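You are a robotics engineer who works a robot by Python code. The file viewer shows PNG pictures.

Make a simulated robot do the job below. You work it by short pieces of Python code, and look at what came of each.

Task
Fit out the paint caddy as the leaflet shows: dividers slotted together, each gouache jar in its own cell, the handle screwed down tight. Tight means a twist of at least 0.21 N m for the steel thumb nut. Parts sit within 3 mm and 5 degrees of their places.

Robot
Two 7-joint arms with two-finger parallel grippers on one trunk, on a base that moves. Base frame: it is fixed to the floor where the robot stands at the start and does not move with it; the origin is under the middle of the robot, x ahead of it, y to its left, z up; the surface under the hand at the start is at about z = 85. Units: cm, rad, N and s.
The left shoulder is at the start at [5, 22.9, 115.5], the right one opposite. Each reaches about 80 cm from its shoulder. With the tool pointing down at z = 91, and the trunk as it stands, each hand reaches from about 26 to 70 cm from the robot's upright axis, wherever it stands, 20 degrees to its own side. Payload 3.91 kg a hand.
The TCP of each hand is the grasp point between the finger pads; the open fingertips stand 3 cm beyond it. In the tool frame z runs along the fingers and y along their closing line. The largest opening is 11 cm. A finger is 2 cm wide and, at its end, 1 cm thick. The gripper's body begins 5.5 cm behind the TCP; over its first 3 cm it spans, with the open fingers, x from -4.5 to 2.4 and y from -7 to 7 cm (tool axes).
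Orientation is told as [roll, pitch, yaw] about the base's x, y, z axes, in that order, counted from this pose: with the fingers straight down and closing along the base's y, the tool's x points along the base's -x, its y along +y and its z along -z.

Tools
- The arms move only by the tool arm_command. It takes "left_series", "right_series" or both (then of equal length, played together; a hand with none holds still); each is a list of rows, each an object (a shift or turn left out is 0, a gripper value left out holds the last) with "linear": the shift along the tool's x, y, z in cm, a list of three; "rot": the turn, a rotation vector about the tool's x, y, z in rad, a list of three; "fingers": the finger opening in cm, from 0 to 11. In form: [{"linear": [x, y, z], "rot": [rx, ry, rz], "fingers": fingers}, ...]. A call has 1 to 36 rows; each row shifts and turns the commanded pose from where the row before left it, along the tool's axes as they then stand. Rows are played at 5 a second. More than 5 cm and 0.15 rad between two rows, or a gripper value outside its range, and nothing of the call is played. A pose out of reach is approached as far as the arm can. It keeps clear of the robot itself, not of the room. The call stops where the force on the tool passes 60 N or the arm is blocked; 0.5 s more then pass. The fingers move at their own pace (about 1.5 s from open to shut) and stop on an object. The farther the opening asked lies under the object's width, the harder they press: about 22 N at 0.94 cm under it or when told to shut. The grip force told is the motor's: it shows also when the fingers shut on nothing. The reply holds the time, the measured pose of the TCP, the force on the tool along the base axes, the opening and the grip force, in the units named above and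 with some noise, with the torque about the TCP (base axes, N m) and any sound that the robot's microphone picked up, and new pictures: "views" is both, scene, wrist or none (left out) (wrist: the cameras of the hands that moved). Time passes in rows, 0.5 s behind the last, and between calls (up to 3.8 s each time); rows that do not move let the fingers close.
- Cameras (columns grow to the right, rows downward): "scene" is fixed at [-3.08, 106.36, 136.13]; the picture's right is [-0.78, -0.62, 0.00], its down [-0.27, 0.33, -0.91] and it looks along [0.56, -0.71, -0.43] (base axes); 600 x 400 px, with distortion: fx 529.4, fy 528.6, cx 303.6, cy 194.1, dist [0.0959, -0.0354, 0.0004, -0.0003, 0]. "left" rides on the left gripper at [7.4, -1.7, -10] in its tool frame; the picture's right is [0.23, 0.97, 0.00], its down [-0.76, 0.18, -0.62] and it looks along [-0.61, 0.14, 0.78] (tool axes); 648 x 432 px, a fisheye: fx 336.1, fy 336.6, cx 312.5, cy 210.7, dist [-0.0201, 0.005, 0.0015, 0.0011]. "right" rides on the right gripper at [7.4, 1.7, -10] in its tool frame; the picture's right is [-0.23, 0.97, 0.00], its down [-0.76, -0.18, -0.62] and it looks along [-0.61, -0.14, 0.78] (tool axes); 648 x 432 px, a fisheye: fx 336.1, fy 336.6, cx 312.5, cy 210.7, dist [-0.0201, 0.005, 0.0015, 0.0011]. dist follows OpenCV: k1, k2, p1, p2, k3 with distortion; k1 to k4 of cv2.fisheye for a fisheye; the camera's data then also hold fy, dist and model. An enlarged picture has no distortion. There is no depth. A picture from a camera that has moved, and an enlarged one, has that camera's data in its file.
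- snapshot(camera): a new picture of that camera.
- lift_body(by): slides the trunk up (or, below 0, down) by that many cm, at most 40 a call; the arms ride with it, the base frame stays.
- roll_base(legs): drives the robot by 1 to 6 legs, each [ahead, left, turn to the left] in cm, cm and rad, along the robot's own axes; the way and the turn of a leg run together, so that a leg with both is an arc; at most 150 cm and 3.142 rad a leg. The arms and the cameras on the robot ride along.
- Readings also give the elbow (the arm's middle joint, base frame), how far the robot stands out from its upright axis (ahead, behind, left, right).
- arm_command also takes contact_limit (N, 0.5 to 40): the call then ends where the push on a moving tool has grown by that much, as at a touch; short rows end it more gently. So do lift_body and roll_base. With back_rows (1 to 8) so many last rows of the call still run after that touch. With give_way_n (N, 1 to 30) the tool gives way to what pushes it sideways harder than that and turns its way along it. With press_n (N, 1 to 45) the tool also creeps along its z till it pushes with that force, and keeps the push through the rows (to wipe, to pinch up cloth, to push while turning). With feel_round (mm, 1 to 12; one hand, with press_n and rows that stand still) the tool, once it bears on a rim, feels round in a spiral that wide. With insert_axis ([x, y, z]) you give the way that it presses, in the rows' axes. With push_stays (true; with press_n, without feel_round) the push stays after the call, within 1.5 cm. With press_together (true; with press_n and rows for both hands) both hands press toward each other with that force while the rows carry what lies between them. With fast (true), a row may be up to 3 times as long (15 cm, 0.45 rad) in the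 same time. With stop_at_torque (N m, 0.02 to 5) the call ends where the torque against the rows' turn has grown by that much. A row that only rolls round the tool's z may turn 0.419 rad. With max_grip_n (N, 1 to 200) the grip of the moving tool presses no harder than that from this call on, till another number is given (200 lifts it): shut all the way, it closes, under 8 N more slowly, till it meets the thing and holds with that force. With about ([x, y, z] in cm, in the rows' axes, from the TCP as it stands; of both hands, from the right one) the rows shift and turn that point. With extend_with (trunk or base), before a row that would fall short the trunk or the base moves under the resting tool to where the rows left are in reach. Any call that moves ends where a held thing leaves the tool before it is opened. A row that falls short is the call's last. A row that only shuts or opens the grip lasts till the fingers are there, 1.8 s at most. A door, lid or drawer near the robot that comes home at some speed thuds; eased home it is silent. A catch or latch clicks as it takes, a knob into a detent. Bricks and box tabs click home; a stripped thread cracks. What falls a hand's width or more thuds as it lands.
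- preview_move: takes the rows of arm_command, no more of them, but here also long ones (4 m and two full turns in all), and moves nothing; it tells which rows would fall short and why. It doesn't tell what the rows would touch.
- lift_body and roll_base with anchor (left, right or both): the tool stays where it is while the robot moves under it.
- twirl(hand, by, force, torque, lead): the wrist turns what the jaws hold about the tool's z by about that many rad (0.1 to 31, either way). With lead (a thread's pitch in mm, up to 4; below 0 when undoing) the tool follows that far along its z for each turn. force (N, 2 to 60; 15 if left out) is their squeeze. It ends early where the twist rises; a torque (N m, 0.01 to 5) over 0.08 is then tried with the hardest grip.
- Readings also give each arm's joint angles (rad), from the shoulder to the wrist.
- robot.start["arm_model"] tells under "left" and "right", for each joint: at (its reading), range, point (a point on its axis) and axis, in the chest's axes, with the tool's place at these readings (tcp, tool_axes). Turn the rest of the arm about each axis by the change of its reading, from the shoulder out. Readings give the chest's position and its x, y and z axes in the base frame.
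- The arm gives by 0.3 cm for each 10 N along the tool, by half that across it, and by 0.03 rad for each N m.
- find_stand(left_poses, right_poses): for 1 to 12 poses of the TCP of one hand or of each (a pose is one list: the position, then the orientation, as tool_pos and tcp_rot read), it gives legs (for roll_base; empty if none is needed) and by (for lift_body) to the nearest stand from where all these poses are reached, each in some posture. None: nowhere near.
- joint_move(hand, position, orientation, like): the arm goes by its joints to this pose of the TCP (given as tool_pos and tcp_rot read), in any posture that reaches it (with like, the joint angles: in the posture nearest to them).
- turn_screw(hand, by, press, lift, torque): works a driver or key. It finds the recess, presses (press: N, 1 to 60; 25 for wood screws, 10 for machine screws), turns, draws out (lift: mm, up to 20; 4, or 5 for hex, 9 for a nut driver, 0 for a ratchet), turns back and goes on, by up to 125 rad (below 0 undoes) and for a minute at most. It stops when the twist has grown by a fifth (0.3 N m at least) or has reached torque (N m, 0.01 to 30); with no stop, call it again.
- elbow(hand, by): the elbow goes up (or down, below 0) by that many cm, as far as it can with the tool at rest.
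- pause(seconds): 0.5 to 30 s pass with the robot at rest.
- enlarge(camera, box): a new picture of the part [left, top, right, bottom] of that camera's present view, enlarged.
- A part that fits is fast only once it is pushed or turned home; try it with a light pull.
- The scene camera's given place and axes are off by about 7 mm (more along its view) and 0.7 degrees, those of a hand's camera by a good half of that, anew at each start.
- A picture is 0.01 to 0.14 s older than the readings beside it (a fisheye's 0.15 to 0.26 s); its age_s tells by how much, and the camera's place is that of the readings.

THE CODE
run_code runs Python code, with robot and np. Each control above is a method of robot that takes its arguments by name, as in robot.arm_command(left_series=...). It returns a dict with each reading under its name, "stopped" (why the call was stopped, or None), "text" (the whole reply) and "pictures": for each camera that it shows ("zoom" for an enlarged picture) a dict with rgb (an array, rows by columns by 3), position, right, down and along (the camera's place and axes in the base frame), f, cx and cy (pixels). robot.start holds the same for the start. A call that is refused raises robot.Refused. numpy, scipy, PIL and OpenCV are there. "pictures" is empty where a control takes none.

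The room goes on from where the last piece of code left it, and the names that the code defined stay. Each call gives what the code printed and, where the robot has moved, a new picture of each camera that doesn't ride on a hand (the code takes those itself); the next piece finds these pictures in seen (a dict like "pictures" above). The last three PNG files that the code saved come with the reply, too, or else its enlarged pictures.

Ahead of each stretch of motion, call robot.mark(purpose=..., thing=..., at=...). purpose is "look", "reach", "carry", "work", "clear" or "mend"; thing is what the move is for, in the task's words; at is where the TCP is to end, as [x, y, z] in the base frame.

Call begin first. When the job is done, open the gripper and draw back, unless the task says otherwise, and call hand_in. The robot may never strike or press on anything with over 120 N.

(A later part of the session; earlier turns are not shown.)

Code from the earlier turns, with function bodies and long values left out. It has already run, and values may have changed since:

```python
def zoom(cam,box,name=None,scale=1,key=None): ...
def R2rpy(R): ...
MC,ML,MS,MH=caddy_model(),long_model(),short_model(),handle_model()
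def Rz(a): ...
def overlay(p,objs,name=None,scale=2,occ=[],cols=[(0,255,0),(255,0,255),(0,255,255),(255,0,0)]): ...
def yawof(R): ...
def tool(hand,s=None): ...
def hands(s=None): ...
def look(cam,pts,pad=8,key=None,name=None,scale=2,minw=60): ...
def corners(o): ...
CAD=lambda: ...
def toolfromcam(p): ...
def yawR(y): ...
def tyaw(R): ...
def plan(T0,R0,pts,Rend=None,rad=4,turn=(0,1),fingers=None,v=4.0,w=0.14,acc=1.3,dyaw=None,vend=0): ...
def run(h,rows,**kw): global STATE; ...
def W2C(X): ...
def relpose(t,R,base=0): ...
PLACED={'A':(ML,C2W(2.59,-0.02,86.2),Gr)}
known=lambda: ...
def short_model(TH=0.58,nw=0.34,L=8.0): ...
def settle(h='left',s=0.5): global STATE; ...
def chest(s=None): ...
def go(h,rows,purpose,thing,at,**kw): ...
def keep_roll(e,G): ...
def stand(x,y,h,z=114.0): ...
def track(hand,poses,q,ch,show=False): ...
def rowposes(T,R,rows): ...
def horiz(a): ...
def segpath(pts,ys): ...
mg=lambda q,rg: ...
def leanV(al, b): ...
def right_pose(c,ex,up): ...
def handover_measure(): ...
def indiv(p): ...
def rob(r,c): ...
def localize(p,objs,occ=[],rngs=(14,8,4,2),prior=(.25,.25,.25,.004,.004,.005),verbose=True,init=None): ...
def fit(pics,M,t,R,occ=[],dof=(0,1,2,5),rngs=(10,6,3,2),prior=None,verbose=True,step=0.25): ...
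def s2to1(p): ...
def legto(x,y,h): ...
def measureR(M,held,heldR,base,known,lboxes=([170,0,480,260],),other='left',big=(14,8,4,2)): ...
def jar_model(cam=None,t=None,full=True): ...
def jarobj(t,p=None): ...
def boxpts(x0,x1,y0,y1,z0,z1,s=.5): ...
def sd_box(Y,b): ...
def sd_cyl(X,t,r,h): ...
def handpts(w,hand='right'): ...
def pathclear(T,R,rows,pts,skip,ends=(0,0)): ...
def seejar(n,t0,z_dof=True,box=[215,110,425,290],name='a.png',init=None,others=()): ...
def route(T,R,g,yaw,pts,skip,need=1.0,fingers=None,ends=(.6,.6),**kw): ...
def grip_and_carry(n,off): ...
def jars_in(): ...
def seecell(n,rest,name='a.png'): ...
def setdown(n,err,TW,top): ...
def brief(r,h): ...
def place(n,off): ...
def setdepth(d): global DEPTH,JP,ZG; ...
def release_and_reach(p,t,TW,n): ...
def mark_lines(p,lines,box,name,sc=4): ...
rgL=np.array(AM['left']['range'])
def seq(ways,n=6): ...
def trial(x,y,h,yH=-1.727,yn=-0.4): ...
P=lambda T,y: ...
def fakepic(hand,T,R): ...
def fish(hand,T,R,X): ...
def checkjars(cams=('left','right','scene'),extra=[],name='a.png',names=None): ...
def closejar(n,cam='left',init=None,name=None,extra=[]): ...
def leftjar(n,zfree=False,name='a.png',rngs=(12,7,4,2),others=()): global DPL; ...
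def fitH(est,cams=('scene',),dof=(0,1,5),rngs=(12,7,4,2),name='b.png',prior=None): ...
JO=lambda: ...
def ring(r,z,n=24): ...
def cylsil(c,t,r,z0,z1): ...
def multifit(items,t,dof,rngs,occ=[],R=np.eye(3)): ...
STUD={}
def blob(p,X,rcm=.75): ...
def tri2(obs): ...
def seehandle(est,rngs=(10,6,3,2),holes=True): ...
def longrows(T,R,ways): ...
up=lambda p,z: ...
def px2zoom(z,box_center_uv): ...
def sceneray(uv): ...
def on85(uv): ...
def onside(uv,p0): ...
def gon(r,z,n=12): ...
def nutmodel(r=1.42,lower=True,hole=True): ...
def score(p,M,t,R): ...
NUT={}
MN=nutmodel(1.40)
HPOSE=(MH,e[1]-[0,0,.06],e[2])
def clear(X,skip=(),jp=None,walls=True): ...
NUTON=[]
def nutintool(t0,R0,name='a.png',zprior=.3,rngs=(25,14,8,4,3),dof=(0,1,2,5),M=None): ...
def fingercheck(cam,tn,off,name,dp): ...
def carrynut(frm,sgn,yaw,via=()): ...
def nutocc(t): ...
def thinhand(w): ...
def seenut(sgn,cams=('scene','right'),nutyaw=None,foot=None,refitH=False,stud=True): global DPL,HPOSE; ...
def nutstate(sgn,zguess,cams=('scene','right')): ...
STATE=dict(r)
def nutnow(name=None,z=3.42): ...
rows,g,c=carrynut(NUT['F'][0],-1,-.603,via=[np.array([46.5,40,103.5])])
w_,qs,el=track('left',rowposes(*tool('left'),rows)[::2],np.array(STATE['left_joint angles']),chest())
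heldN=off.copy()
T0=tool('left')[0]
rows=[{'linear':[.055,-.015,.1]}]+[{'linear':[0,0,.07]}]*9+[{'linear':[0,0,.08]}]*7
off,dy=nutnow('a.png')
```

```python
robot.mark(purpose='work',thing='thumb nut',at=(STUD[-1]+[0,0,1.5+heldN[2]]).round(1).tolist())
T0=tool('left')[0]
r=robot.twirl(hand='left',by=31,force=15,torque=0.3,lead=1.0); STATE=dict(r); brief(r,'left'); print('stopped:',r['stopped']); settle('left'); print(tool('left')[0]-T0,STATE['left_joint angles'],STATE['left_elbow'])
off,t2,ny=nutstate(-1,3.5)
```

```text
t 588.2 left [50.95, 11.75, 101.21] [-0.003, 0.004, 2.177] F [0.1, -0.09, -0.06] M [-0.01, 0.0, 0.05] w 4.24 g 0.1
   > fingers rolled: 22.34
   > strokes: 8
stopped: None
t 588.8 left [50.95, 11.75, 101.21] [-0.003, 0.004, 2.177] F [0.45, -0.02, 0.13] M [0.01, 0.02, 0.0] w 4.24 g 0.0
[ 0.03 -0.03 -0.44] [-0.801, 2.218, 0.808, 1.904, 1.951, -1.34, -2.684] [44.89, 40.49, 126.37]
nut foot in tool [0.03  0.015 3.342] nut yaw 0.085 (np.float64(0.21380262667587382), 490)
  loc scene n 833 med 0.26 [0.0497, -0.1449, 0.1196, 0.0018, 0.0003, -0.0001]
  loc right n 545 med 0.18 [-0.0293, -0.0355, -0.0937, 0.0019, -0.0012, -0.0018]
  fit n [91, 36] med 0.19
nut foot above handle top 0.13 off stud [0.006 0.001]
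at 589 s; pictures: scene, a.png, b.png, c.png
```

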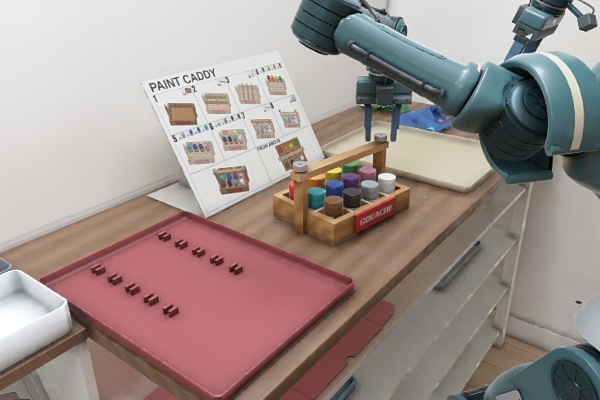

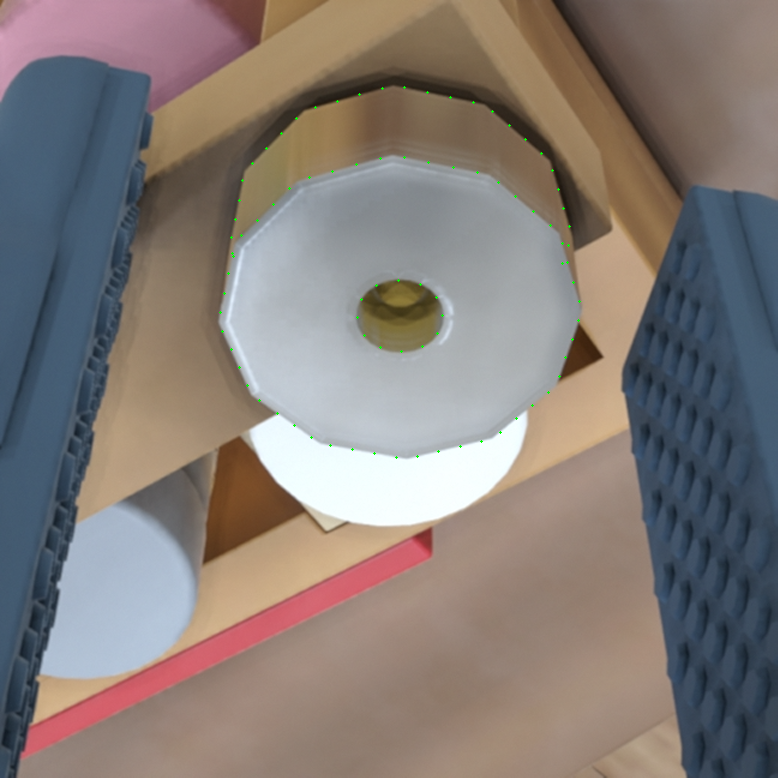

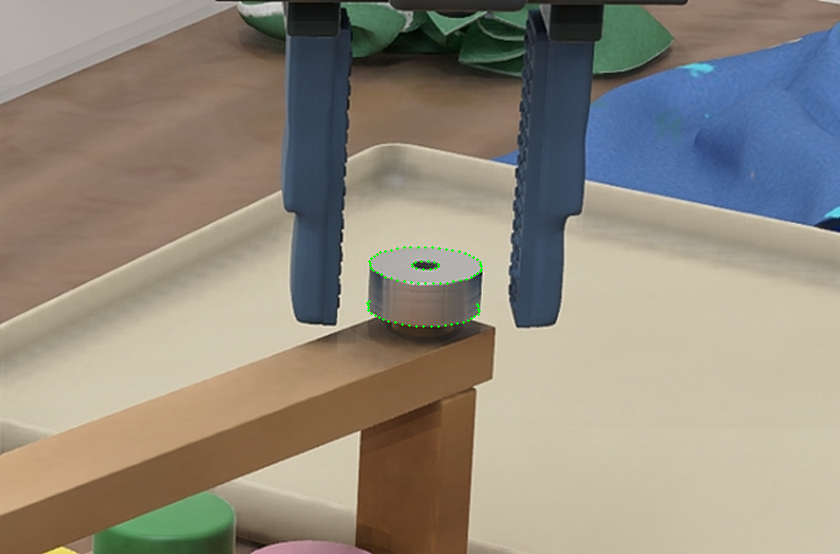

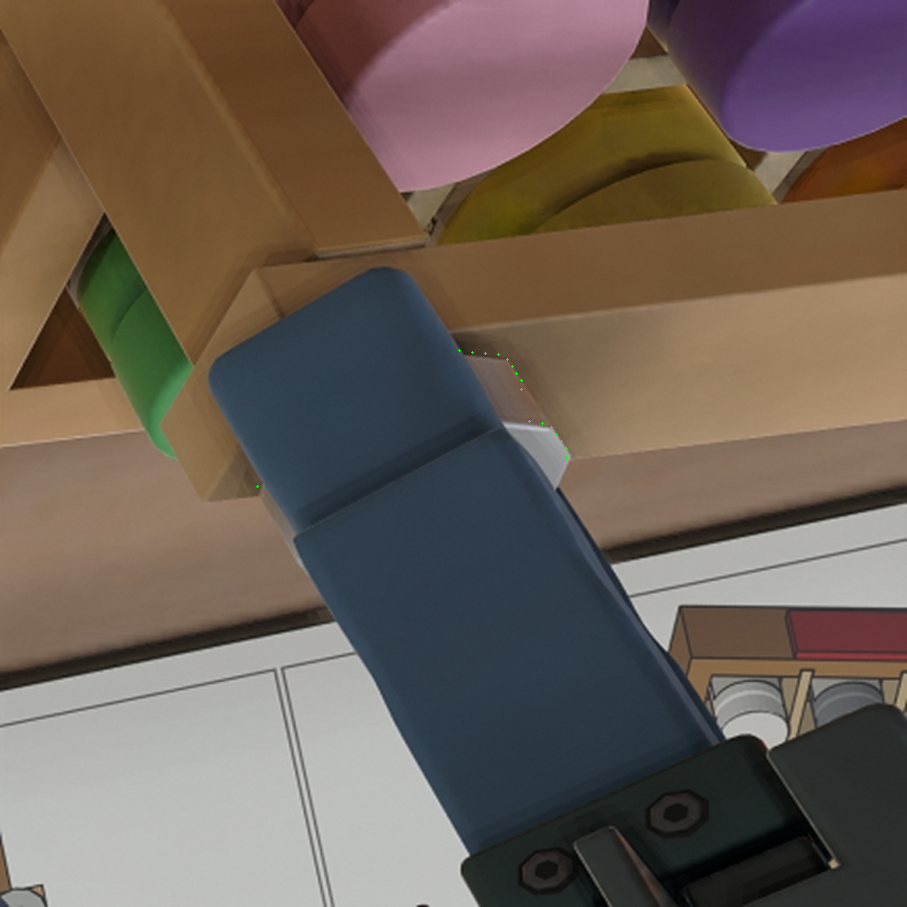

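```python
T0=tool('left')[0]
r=robot.twirl(hand='left',by=10,force=15,torque=0.3,lead=1.0); STATE=dict(r); brief(r,'left'); print('stopped:',r['stopped']); settle('left'); print(tool('left')[0]-T0,STATE['left_joint angles'],STATE['left_elbow'])
off,t2,ny=nutstate(-1,3.35)
```

```text
t 636.0 left [50.94, 11.72, 100.99] [0.006, -0.002, -1.539] F [-0.24, -0.03, -0.19] M [0.02, -0.03, 0.0] w 4.3 g 0.1
   > fingers rolled: 10.001
   > strokes: 5
stopped: None
t 636.5 left [50.94, 11.72, 101.0] [0.006, -0.002, -1.538] F [0.16, -0.1, 0.16] M [-0.01, -0.01, 0.0] w 4.3 g 0.0
[-0.01 -0.03 -0.21] [-0.63, 2.361, 0.539, 1.906, 2.103, -1.166, -0.199] [42.88, 38.72, 130.76]
nut foot in tool [0.021 0.003 3.262] nut yaw 0.127 (np.float64(0.23615519121572104), 462)
  loc scene n 827 med 0.27 [0.0025, -0.1695, 0.1341, 0.0019, 0.0004, 0.0006]
  loc right n 530 med 0.19 [-0.0014, -0.052, -0.0856, 0.0019, -0.0011, -0.0011]
  fit n [90, 122] med 0.25
nut foot above handle top 0.114 off stud [0.058 0.035]
at 636 s; pictures: scene, a.png, b.png, c.png
```

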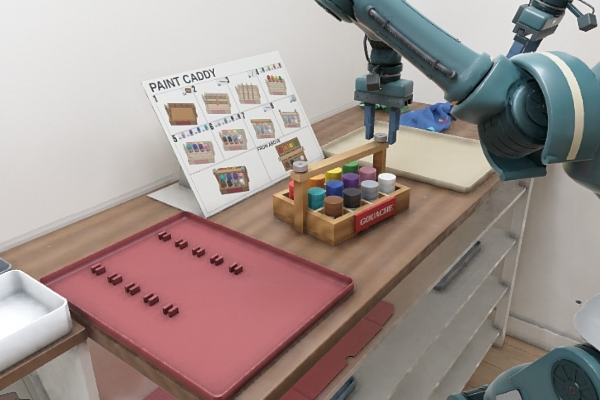

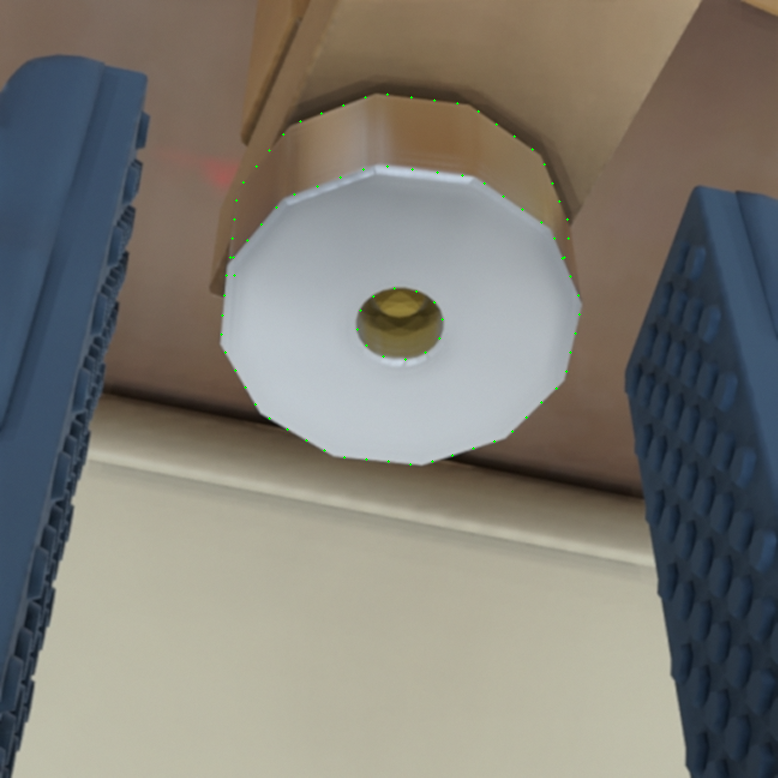

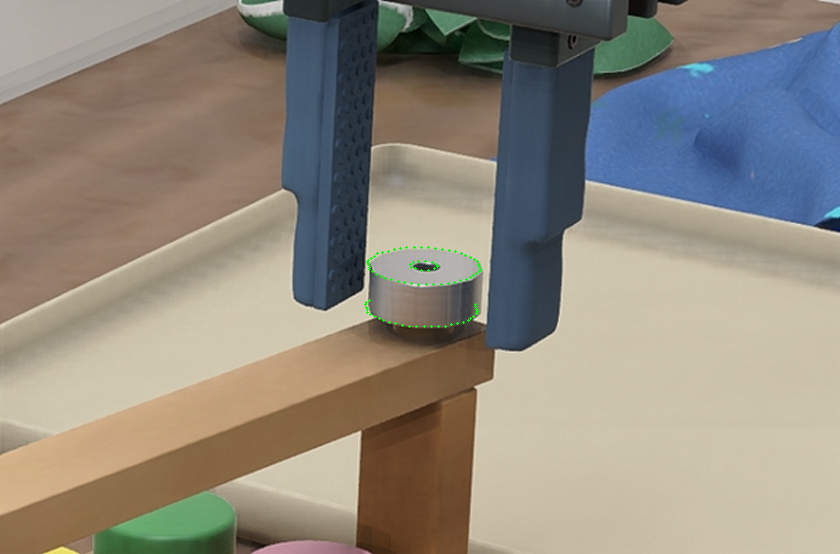

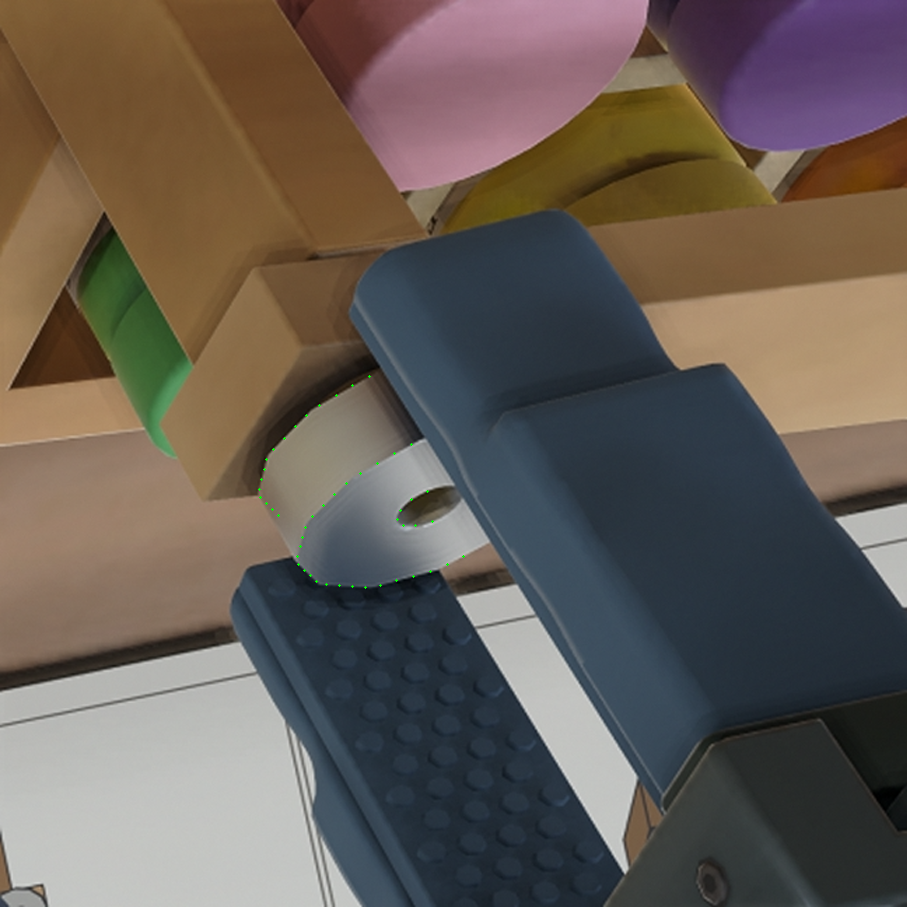

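```python
print(r['text'][-400:])
ny0=ny
run('left',[{'linear':[0,0,-.08],'fingers':3.3},{'fingers':0.0}])
y0=STATE['left_tcp_rot'][2]
r=run('left',[{'rot':[0,0,.03]}]*20,stop_at_torque=0.3); settle('left')
print('rolled',y0-STATE['left_tcp_rot'][2])
a=zoom('left',[240,130,380,270]); a['hands']=hands(); Ta,Ra=toolfromcam(a)
def nutyaw(a):
    Ta,Ra=toolfromcam(a); best=None
    for y_ in (0,.13,.26,.39):
        t1,R1=fit([a],MN,Ta+Ra@[0,0,3.35],Rz(tyaw(Ra)+y_),dof=(0,1,2,5),rngs=(12,8,4,3),prior=(1,1,.4,1,1,1),verbose=False); sc=score(a,MN,t1,R1)
        if best is None or sc[0]<best[0][0]: best=(sc,t1,R1)
    overlay(a,[(MN,)+best[1:]],'a.png',1.2); return yawof(best[2])%(np.pi/6),Ra.T@(best[1]-Ta),best[0]
print('nut yaw before',ny0%(np.pi/6),'now',nutyaw(a))
```

```text
ght_grip_force: 0.1
right_joint angles: [1.881, 0.379, -1.306, 1.855, -1.456, 1.628, -2.238]
right_elbow: [5.88, -29.93, 123.23]
trunk travel left (down, up): [-35.5, 14.8]
robot x, y, heading: [0.44, 16.2, -0.661]
stands out: [48.6, 29.5, 51.4, 38.6]
chest position: [0.08, 15.96, 113.63]
chest axes: [[0.7905, -0.6125, 0.0], [0.6125, 0.7905, 0.0], [0.0, 0.0, 1.0]]
fingers rolled: 10.001
strokes: 5
t 637.5 left [50.82, 11.77, 101.27] [0.005, -0.001, -1.536] F [-2.5, -0.6, 0.0] M [-0.01, 0.07, -0.01] w 2.66 g 22.1
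t 642.3 left [50.89, 11.7, 101.32] [0.001, -0.002, -2.128] F [-0.4, 0.4, 0.3] M [0.0, 0.03, 0.29] w 2.54 g 22.4
t 642.8 left [50.89, 11.7, 101.32] [0.0, 0.0, -2.134] F [-0.2, -0.22, -0.25] M [-0.04, 0.0, 0.19] w 2.54 g 22.0
rolled 0.5979999999999999
nut yaw before 0.12667758677936602 now (np.float64(0.10953705752401843), array([0.019, 0.011, 3.39 ]), (np.float64(0.23823371904788151), 368))
at 643 s; pictures: scene, a.png
```

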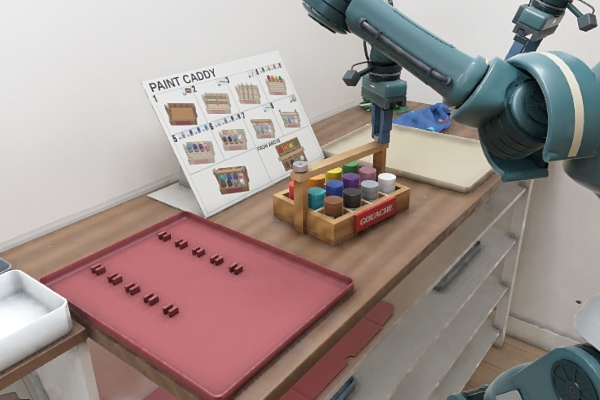

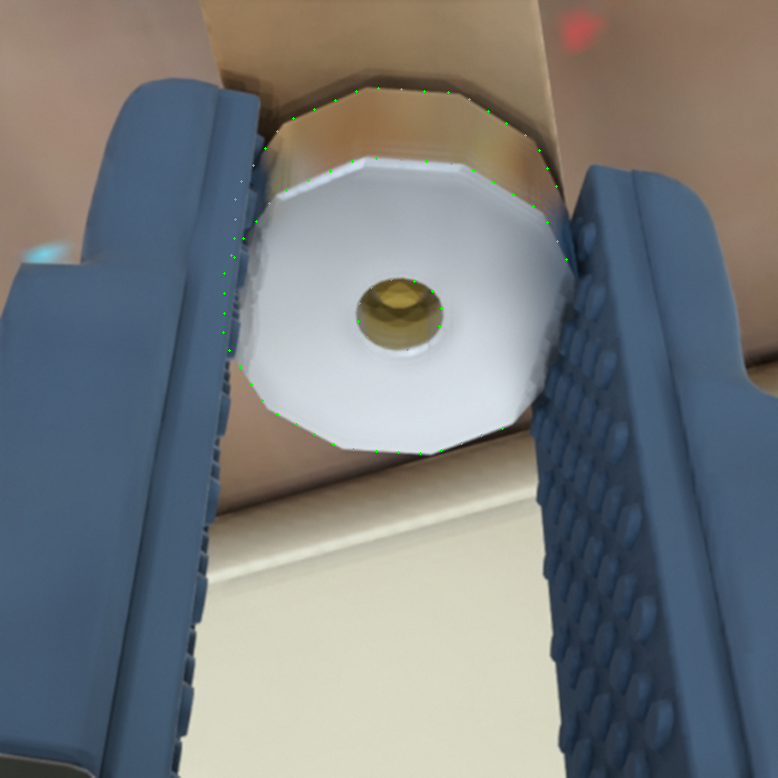

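```python
for k in range(2):
    y0=STATE['left_tcp_rot'][2]
    r=run('left',[{'rot':[0,0,.035]}]*4,stop_at_torque=0.3)
    a=zoom('left',[240,130,380,270]); 
settle('left'); a=zoom('left',[240,130,380,270]); a['hands']=hands(); print('nut yaw',nutyaw(a),'tool yaw',STATE['left_tcp_rot'][2])
```

```text
t 644.6 left [50.91, 11.71, 101.32] [0.0, 0.001, -2.263] F [-0.1, -0.4, 0.2] M [0.0, -0.01, 0.45] w 2.55 g 22.2
t 645.8 left [50.92, 11.72, 101.32] [-0.001, -0.002, -2.413] F [-0.2, 0.0, 0.6] M [-0.01, 0.0, 0.27] w 2.65 g 22.1
t 646.3 left [50.92, 11.72, 101.32] [0.0, 0.0, -2.417] F [0.25, -0.04, 0.36] M [0.01, 0.04, 0.22] w 2.65 g 22.7
nut yaw (np.float64(0.5220256763916177), array([-0.019,  0.011,  3.4  ]), (np.float64(0.24757415849323794), 414)) tool yaw -2.417
at 646 s; pictures: scene, a.png
```

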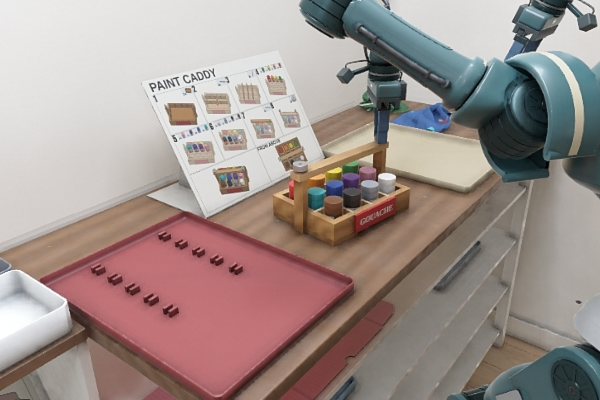

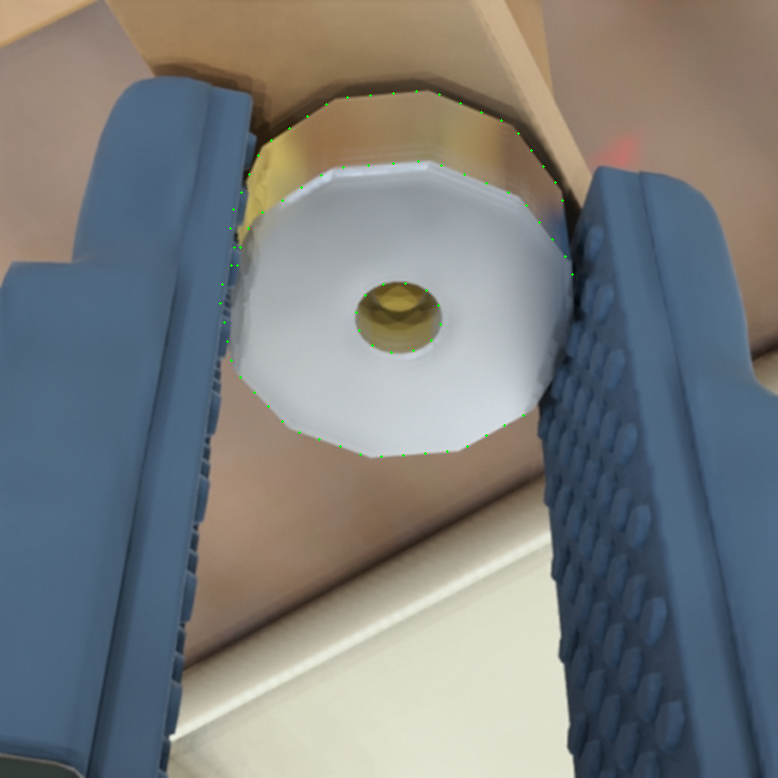

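```python
NUTON.append(-1)
T,R=tool('left'); g=np.array([41,25,113.5])
rows=plan(T,R,[T+[0,0,8],g],yawR(-.9),rad=4,turn=(.2,1))
print(len(rows),pathclear(T-[0,0,.2],R,rows,handpts(4.4),(),(.15,0)))
robot.mark(purpose='clear',thing='thumb nut',at=g.tolist())
run('left',[{'fingers':4.5}])
go('left',rows,'clear','thumb nut',g); settle('left'); brief(STATE,'right')
NO=[nutocc(STUD[s]+[0,0,1.5]) for s in (1,-1)]
o,ps=checkjars(cams=('left','right','scene'),extra=NO,name=None)
t_,R_=fit(ps,MH,HPOSE[1],HPOSE[2],occ=JO()+NO+[CAD()],dof=(0,1,2,4,5),rngs=(4,3,2)); print('handle',relpose(t_,R_,-np.pi/2))
for k,ob in PLACED.items():
    if k=='H': continue
    t_,R_=fit(ps,ob[0],ob[1],ob[2],occ=JO()+NO+[x for x in known() if x is not ob],dof=(0,1,2,4,5),rngs=(3,2),prior=(.2,.2,.2,.01,.02,.02),verbose=False); print(k,W2C(t_).round(2),(t_-ob[1]).round(2))
look('scene',np.vstack([corners(CAD()),STUD[1]+[0,0,4],STUD[-1]+[0,0,4]]),pad=6,name='a.png',scale=1.8)
look('left',corners(CAD()),pad=8,name='b.png',scale=1.5); look('right',corners(CAD()),pad=8,name='c.png',scale=1.5);
```

```text
15 3.8002199981806277
t 646.8 left [50.92, 11.72, 101.32] [0.0, 0.0, -2.417] F [0.07, -0.15, -0.22] M [-0.02, -0.04, 0.0] w 4.57 g 0.1
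t 650.3 left [40.97, 25.06, 113.28] [0.002, -0.005, -0.903] F [1.5, -1.2, -0.1] M [0.0, 0.04, -0.02] w 4.57 g 0.1
t 650.8 left [40.97, 25.09, 113.31] [0.002, -0.005, -0.905] F [0.12, 0.39, -0.24] M [0.03, 0.01, 0.02] w 4.57 g 0.1
t 650.8 right [31.81, -8.74, 114.08] [-0.003, -0.35, -0.037] F [-0.02, -0.08, -0.17] M [0.01, 0.02, 0.03] w 7.99 g 0.0
  loc left n 1480 med 0.29 [-0.0299, -0.0747, -0.1354, -0.0018, 0.0005, 0.0013]
  loc right n 599 med 0.19 [-0.0181, -0.0317, -0.0823, 0.0017, -0.001, -0.0014]
  loc scene n 1028 med 0.29 [0.0287, -0.1816, 0.2044, 0.0025, 0.0007, 0.0004]
red     first cam [-0.07 -0.11] all [-0.   -0.09 -0.08]  when placed [-0.01 -0.09]
orange  first cam [-0.04 -0.07] all [-0.06 -0.03 -0.07]  when placed [-0.   -0.08]
yellow  first cam [-0.11 -0.04] all [-0.24  0.07 -0.05]  when placed [-0.12  0.  ]
green   first cam [-0.11 -0.14] all [-0.04 -0.17 -0.1 ]  when placed [-0.08 -0.16]
teal    first cam [-0.11 -0.21] all [-0.08 -0.21 -0.05]  when placed [-0.06 -0.21]
blue    first cam [-0.11 -0.2 ] all [-0.09 -0.2  -0.05]  when placed [-0.04 -0.2 ]
purple  first cam [ 0.08 -0.07] all [ 0.11 -0.09 -0.05]  when placed [ 0.16 -0.1 ]
pink    first cam [-0.09 -0.04] all [-0.04 -0.05 -0.08]  when placed [ 0.   -0.02]
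brown   first cam [0.04 0.04] all [ 0.06  0.04 -0.06]  when placed [0.12 0.05]
black   first cam [0.03 0.05] all [ 0.05  0.05 -0.07]  when placed [ 0.06 -0.  ]
grey    first cam [0.04 0.01] all [ 0.06  0.   -0.06]  when placed [0.08 0.02]
white   first cam [-0.02 -0.16] all [-0.01 -0.16 -0.06]  when placed [-0.02 -0.15]
  fit n [296, 195, 349] med 0.26
handle (array([ 0.065, -0.016, 11.28 ]), array([0.   , 0.002, 0.005]))
A [2.6  0.04 1.19] [ 0.02  0.06 -0.01]
B [-2.6   0.03  1.17] [-0.    0.04 -0.02]
C [ 0.   -5.19  1.17] [ 0.02  0.   -0.03]
E [-0.01 -0.04  1.18] [ 0.01 -0.02 -0.02]
D [-0.03  5.23  1.17] [ 0.01  0.03 -0.02]
at 651 s; pictures: scene, a.png, b.png, c.png
```

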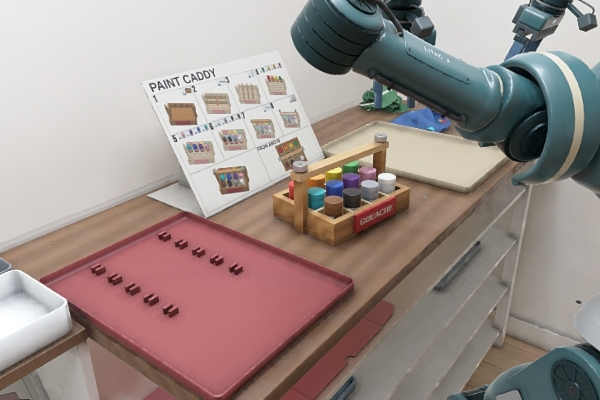

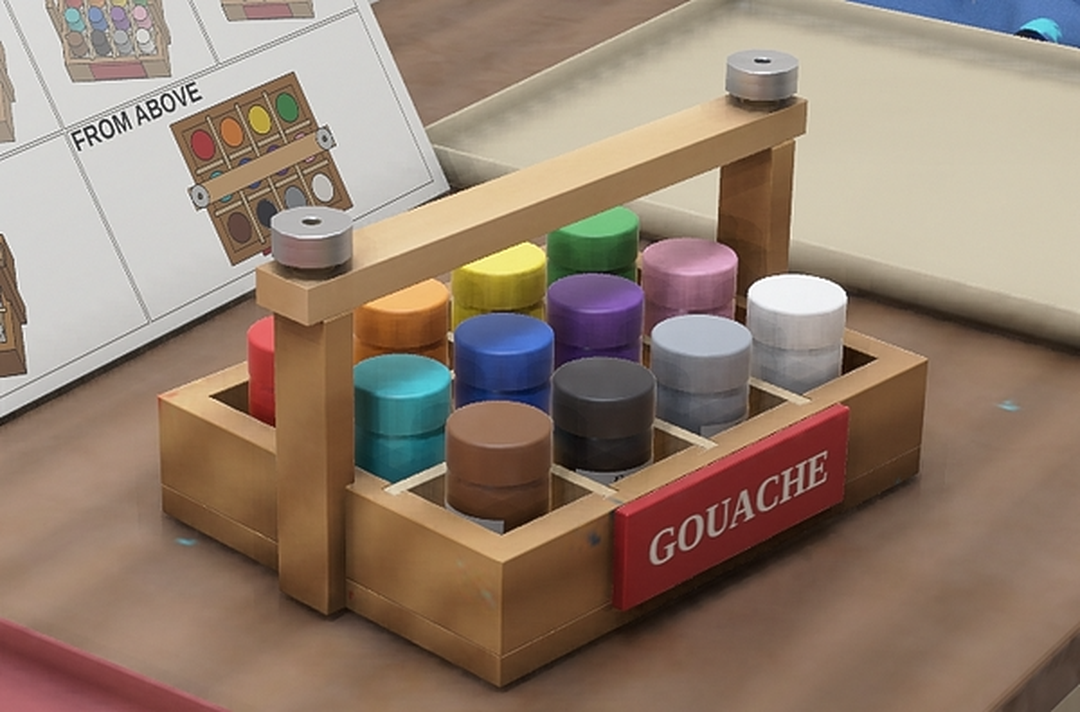

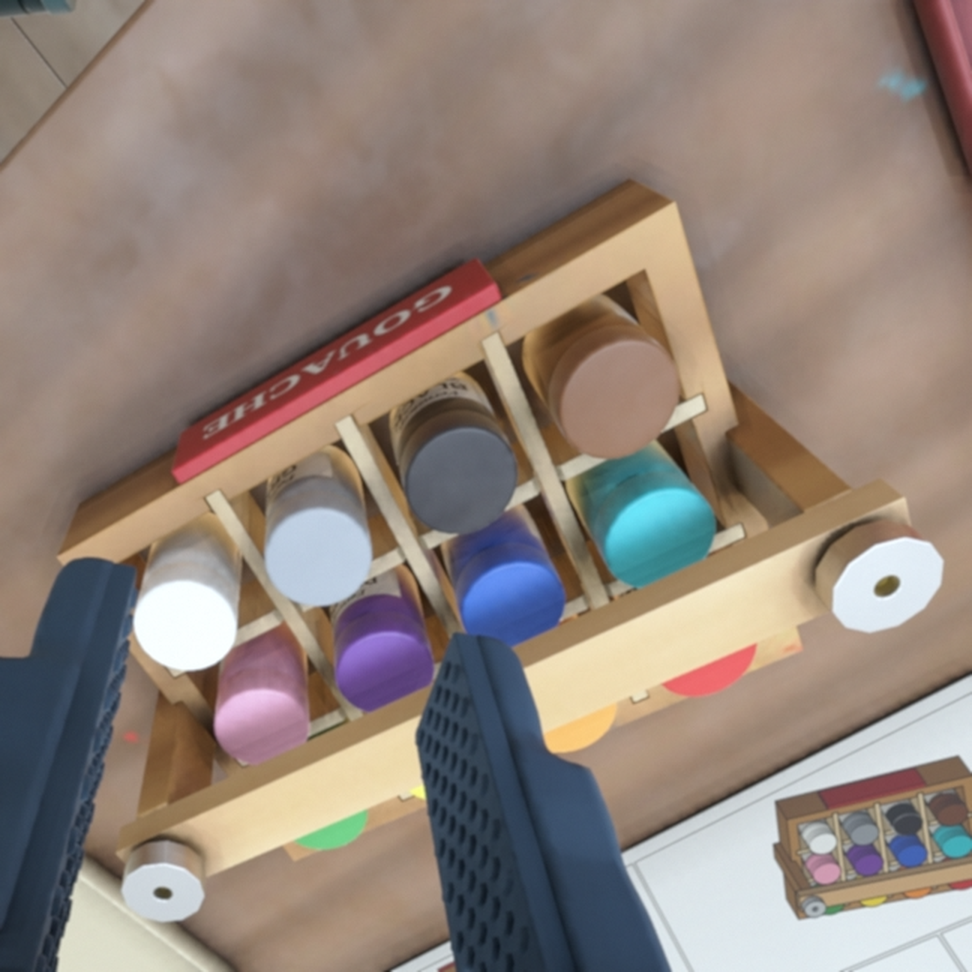

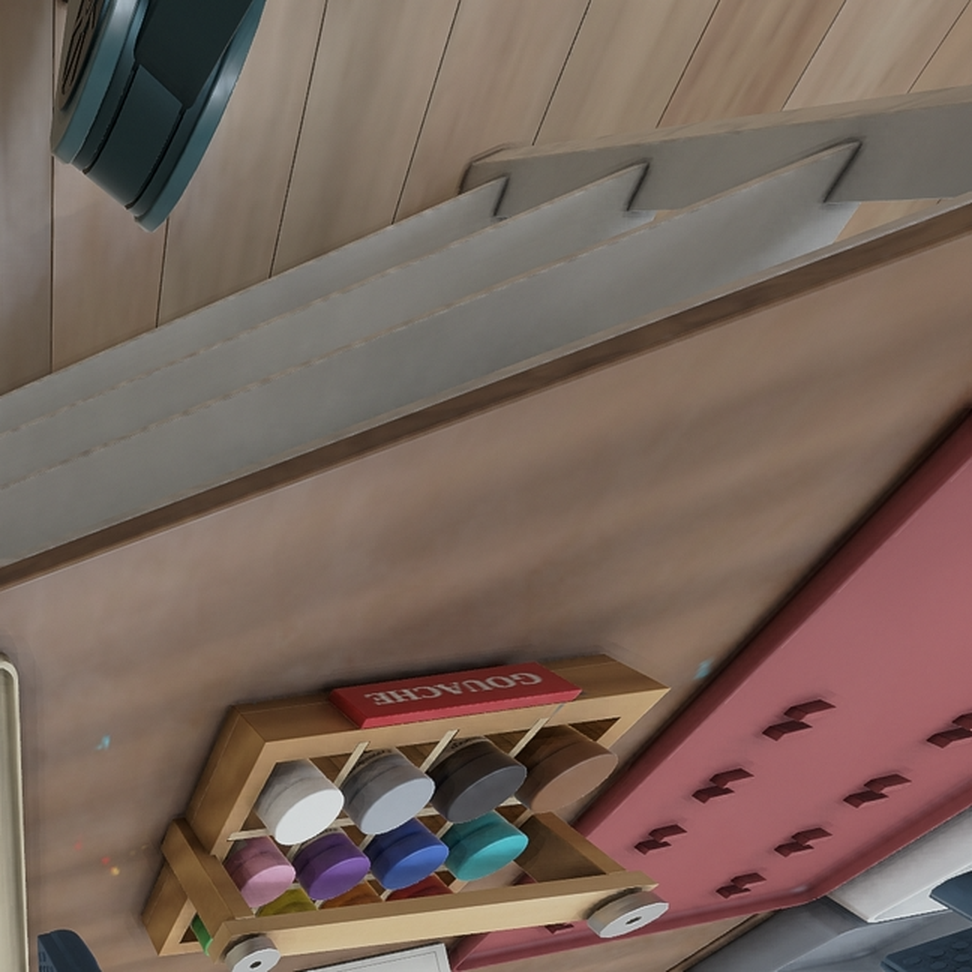

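Request:
hand_in()

```text
Handed in.
```

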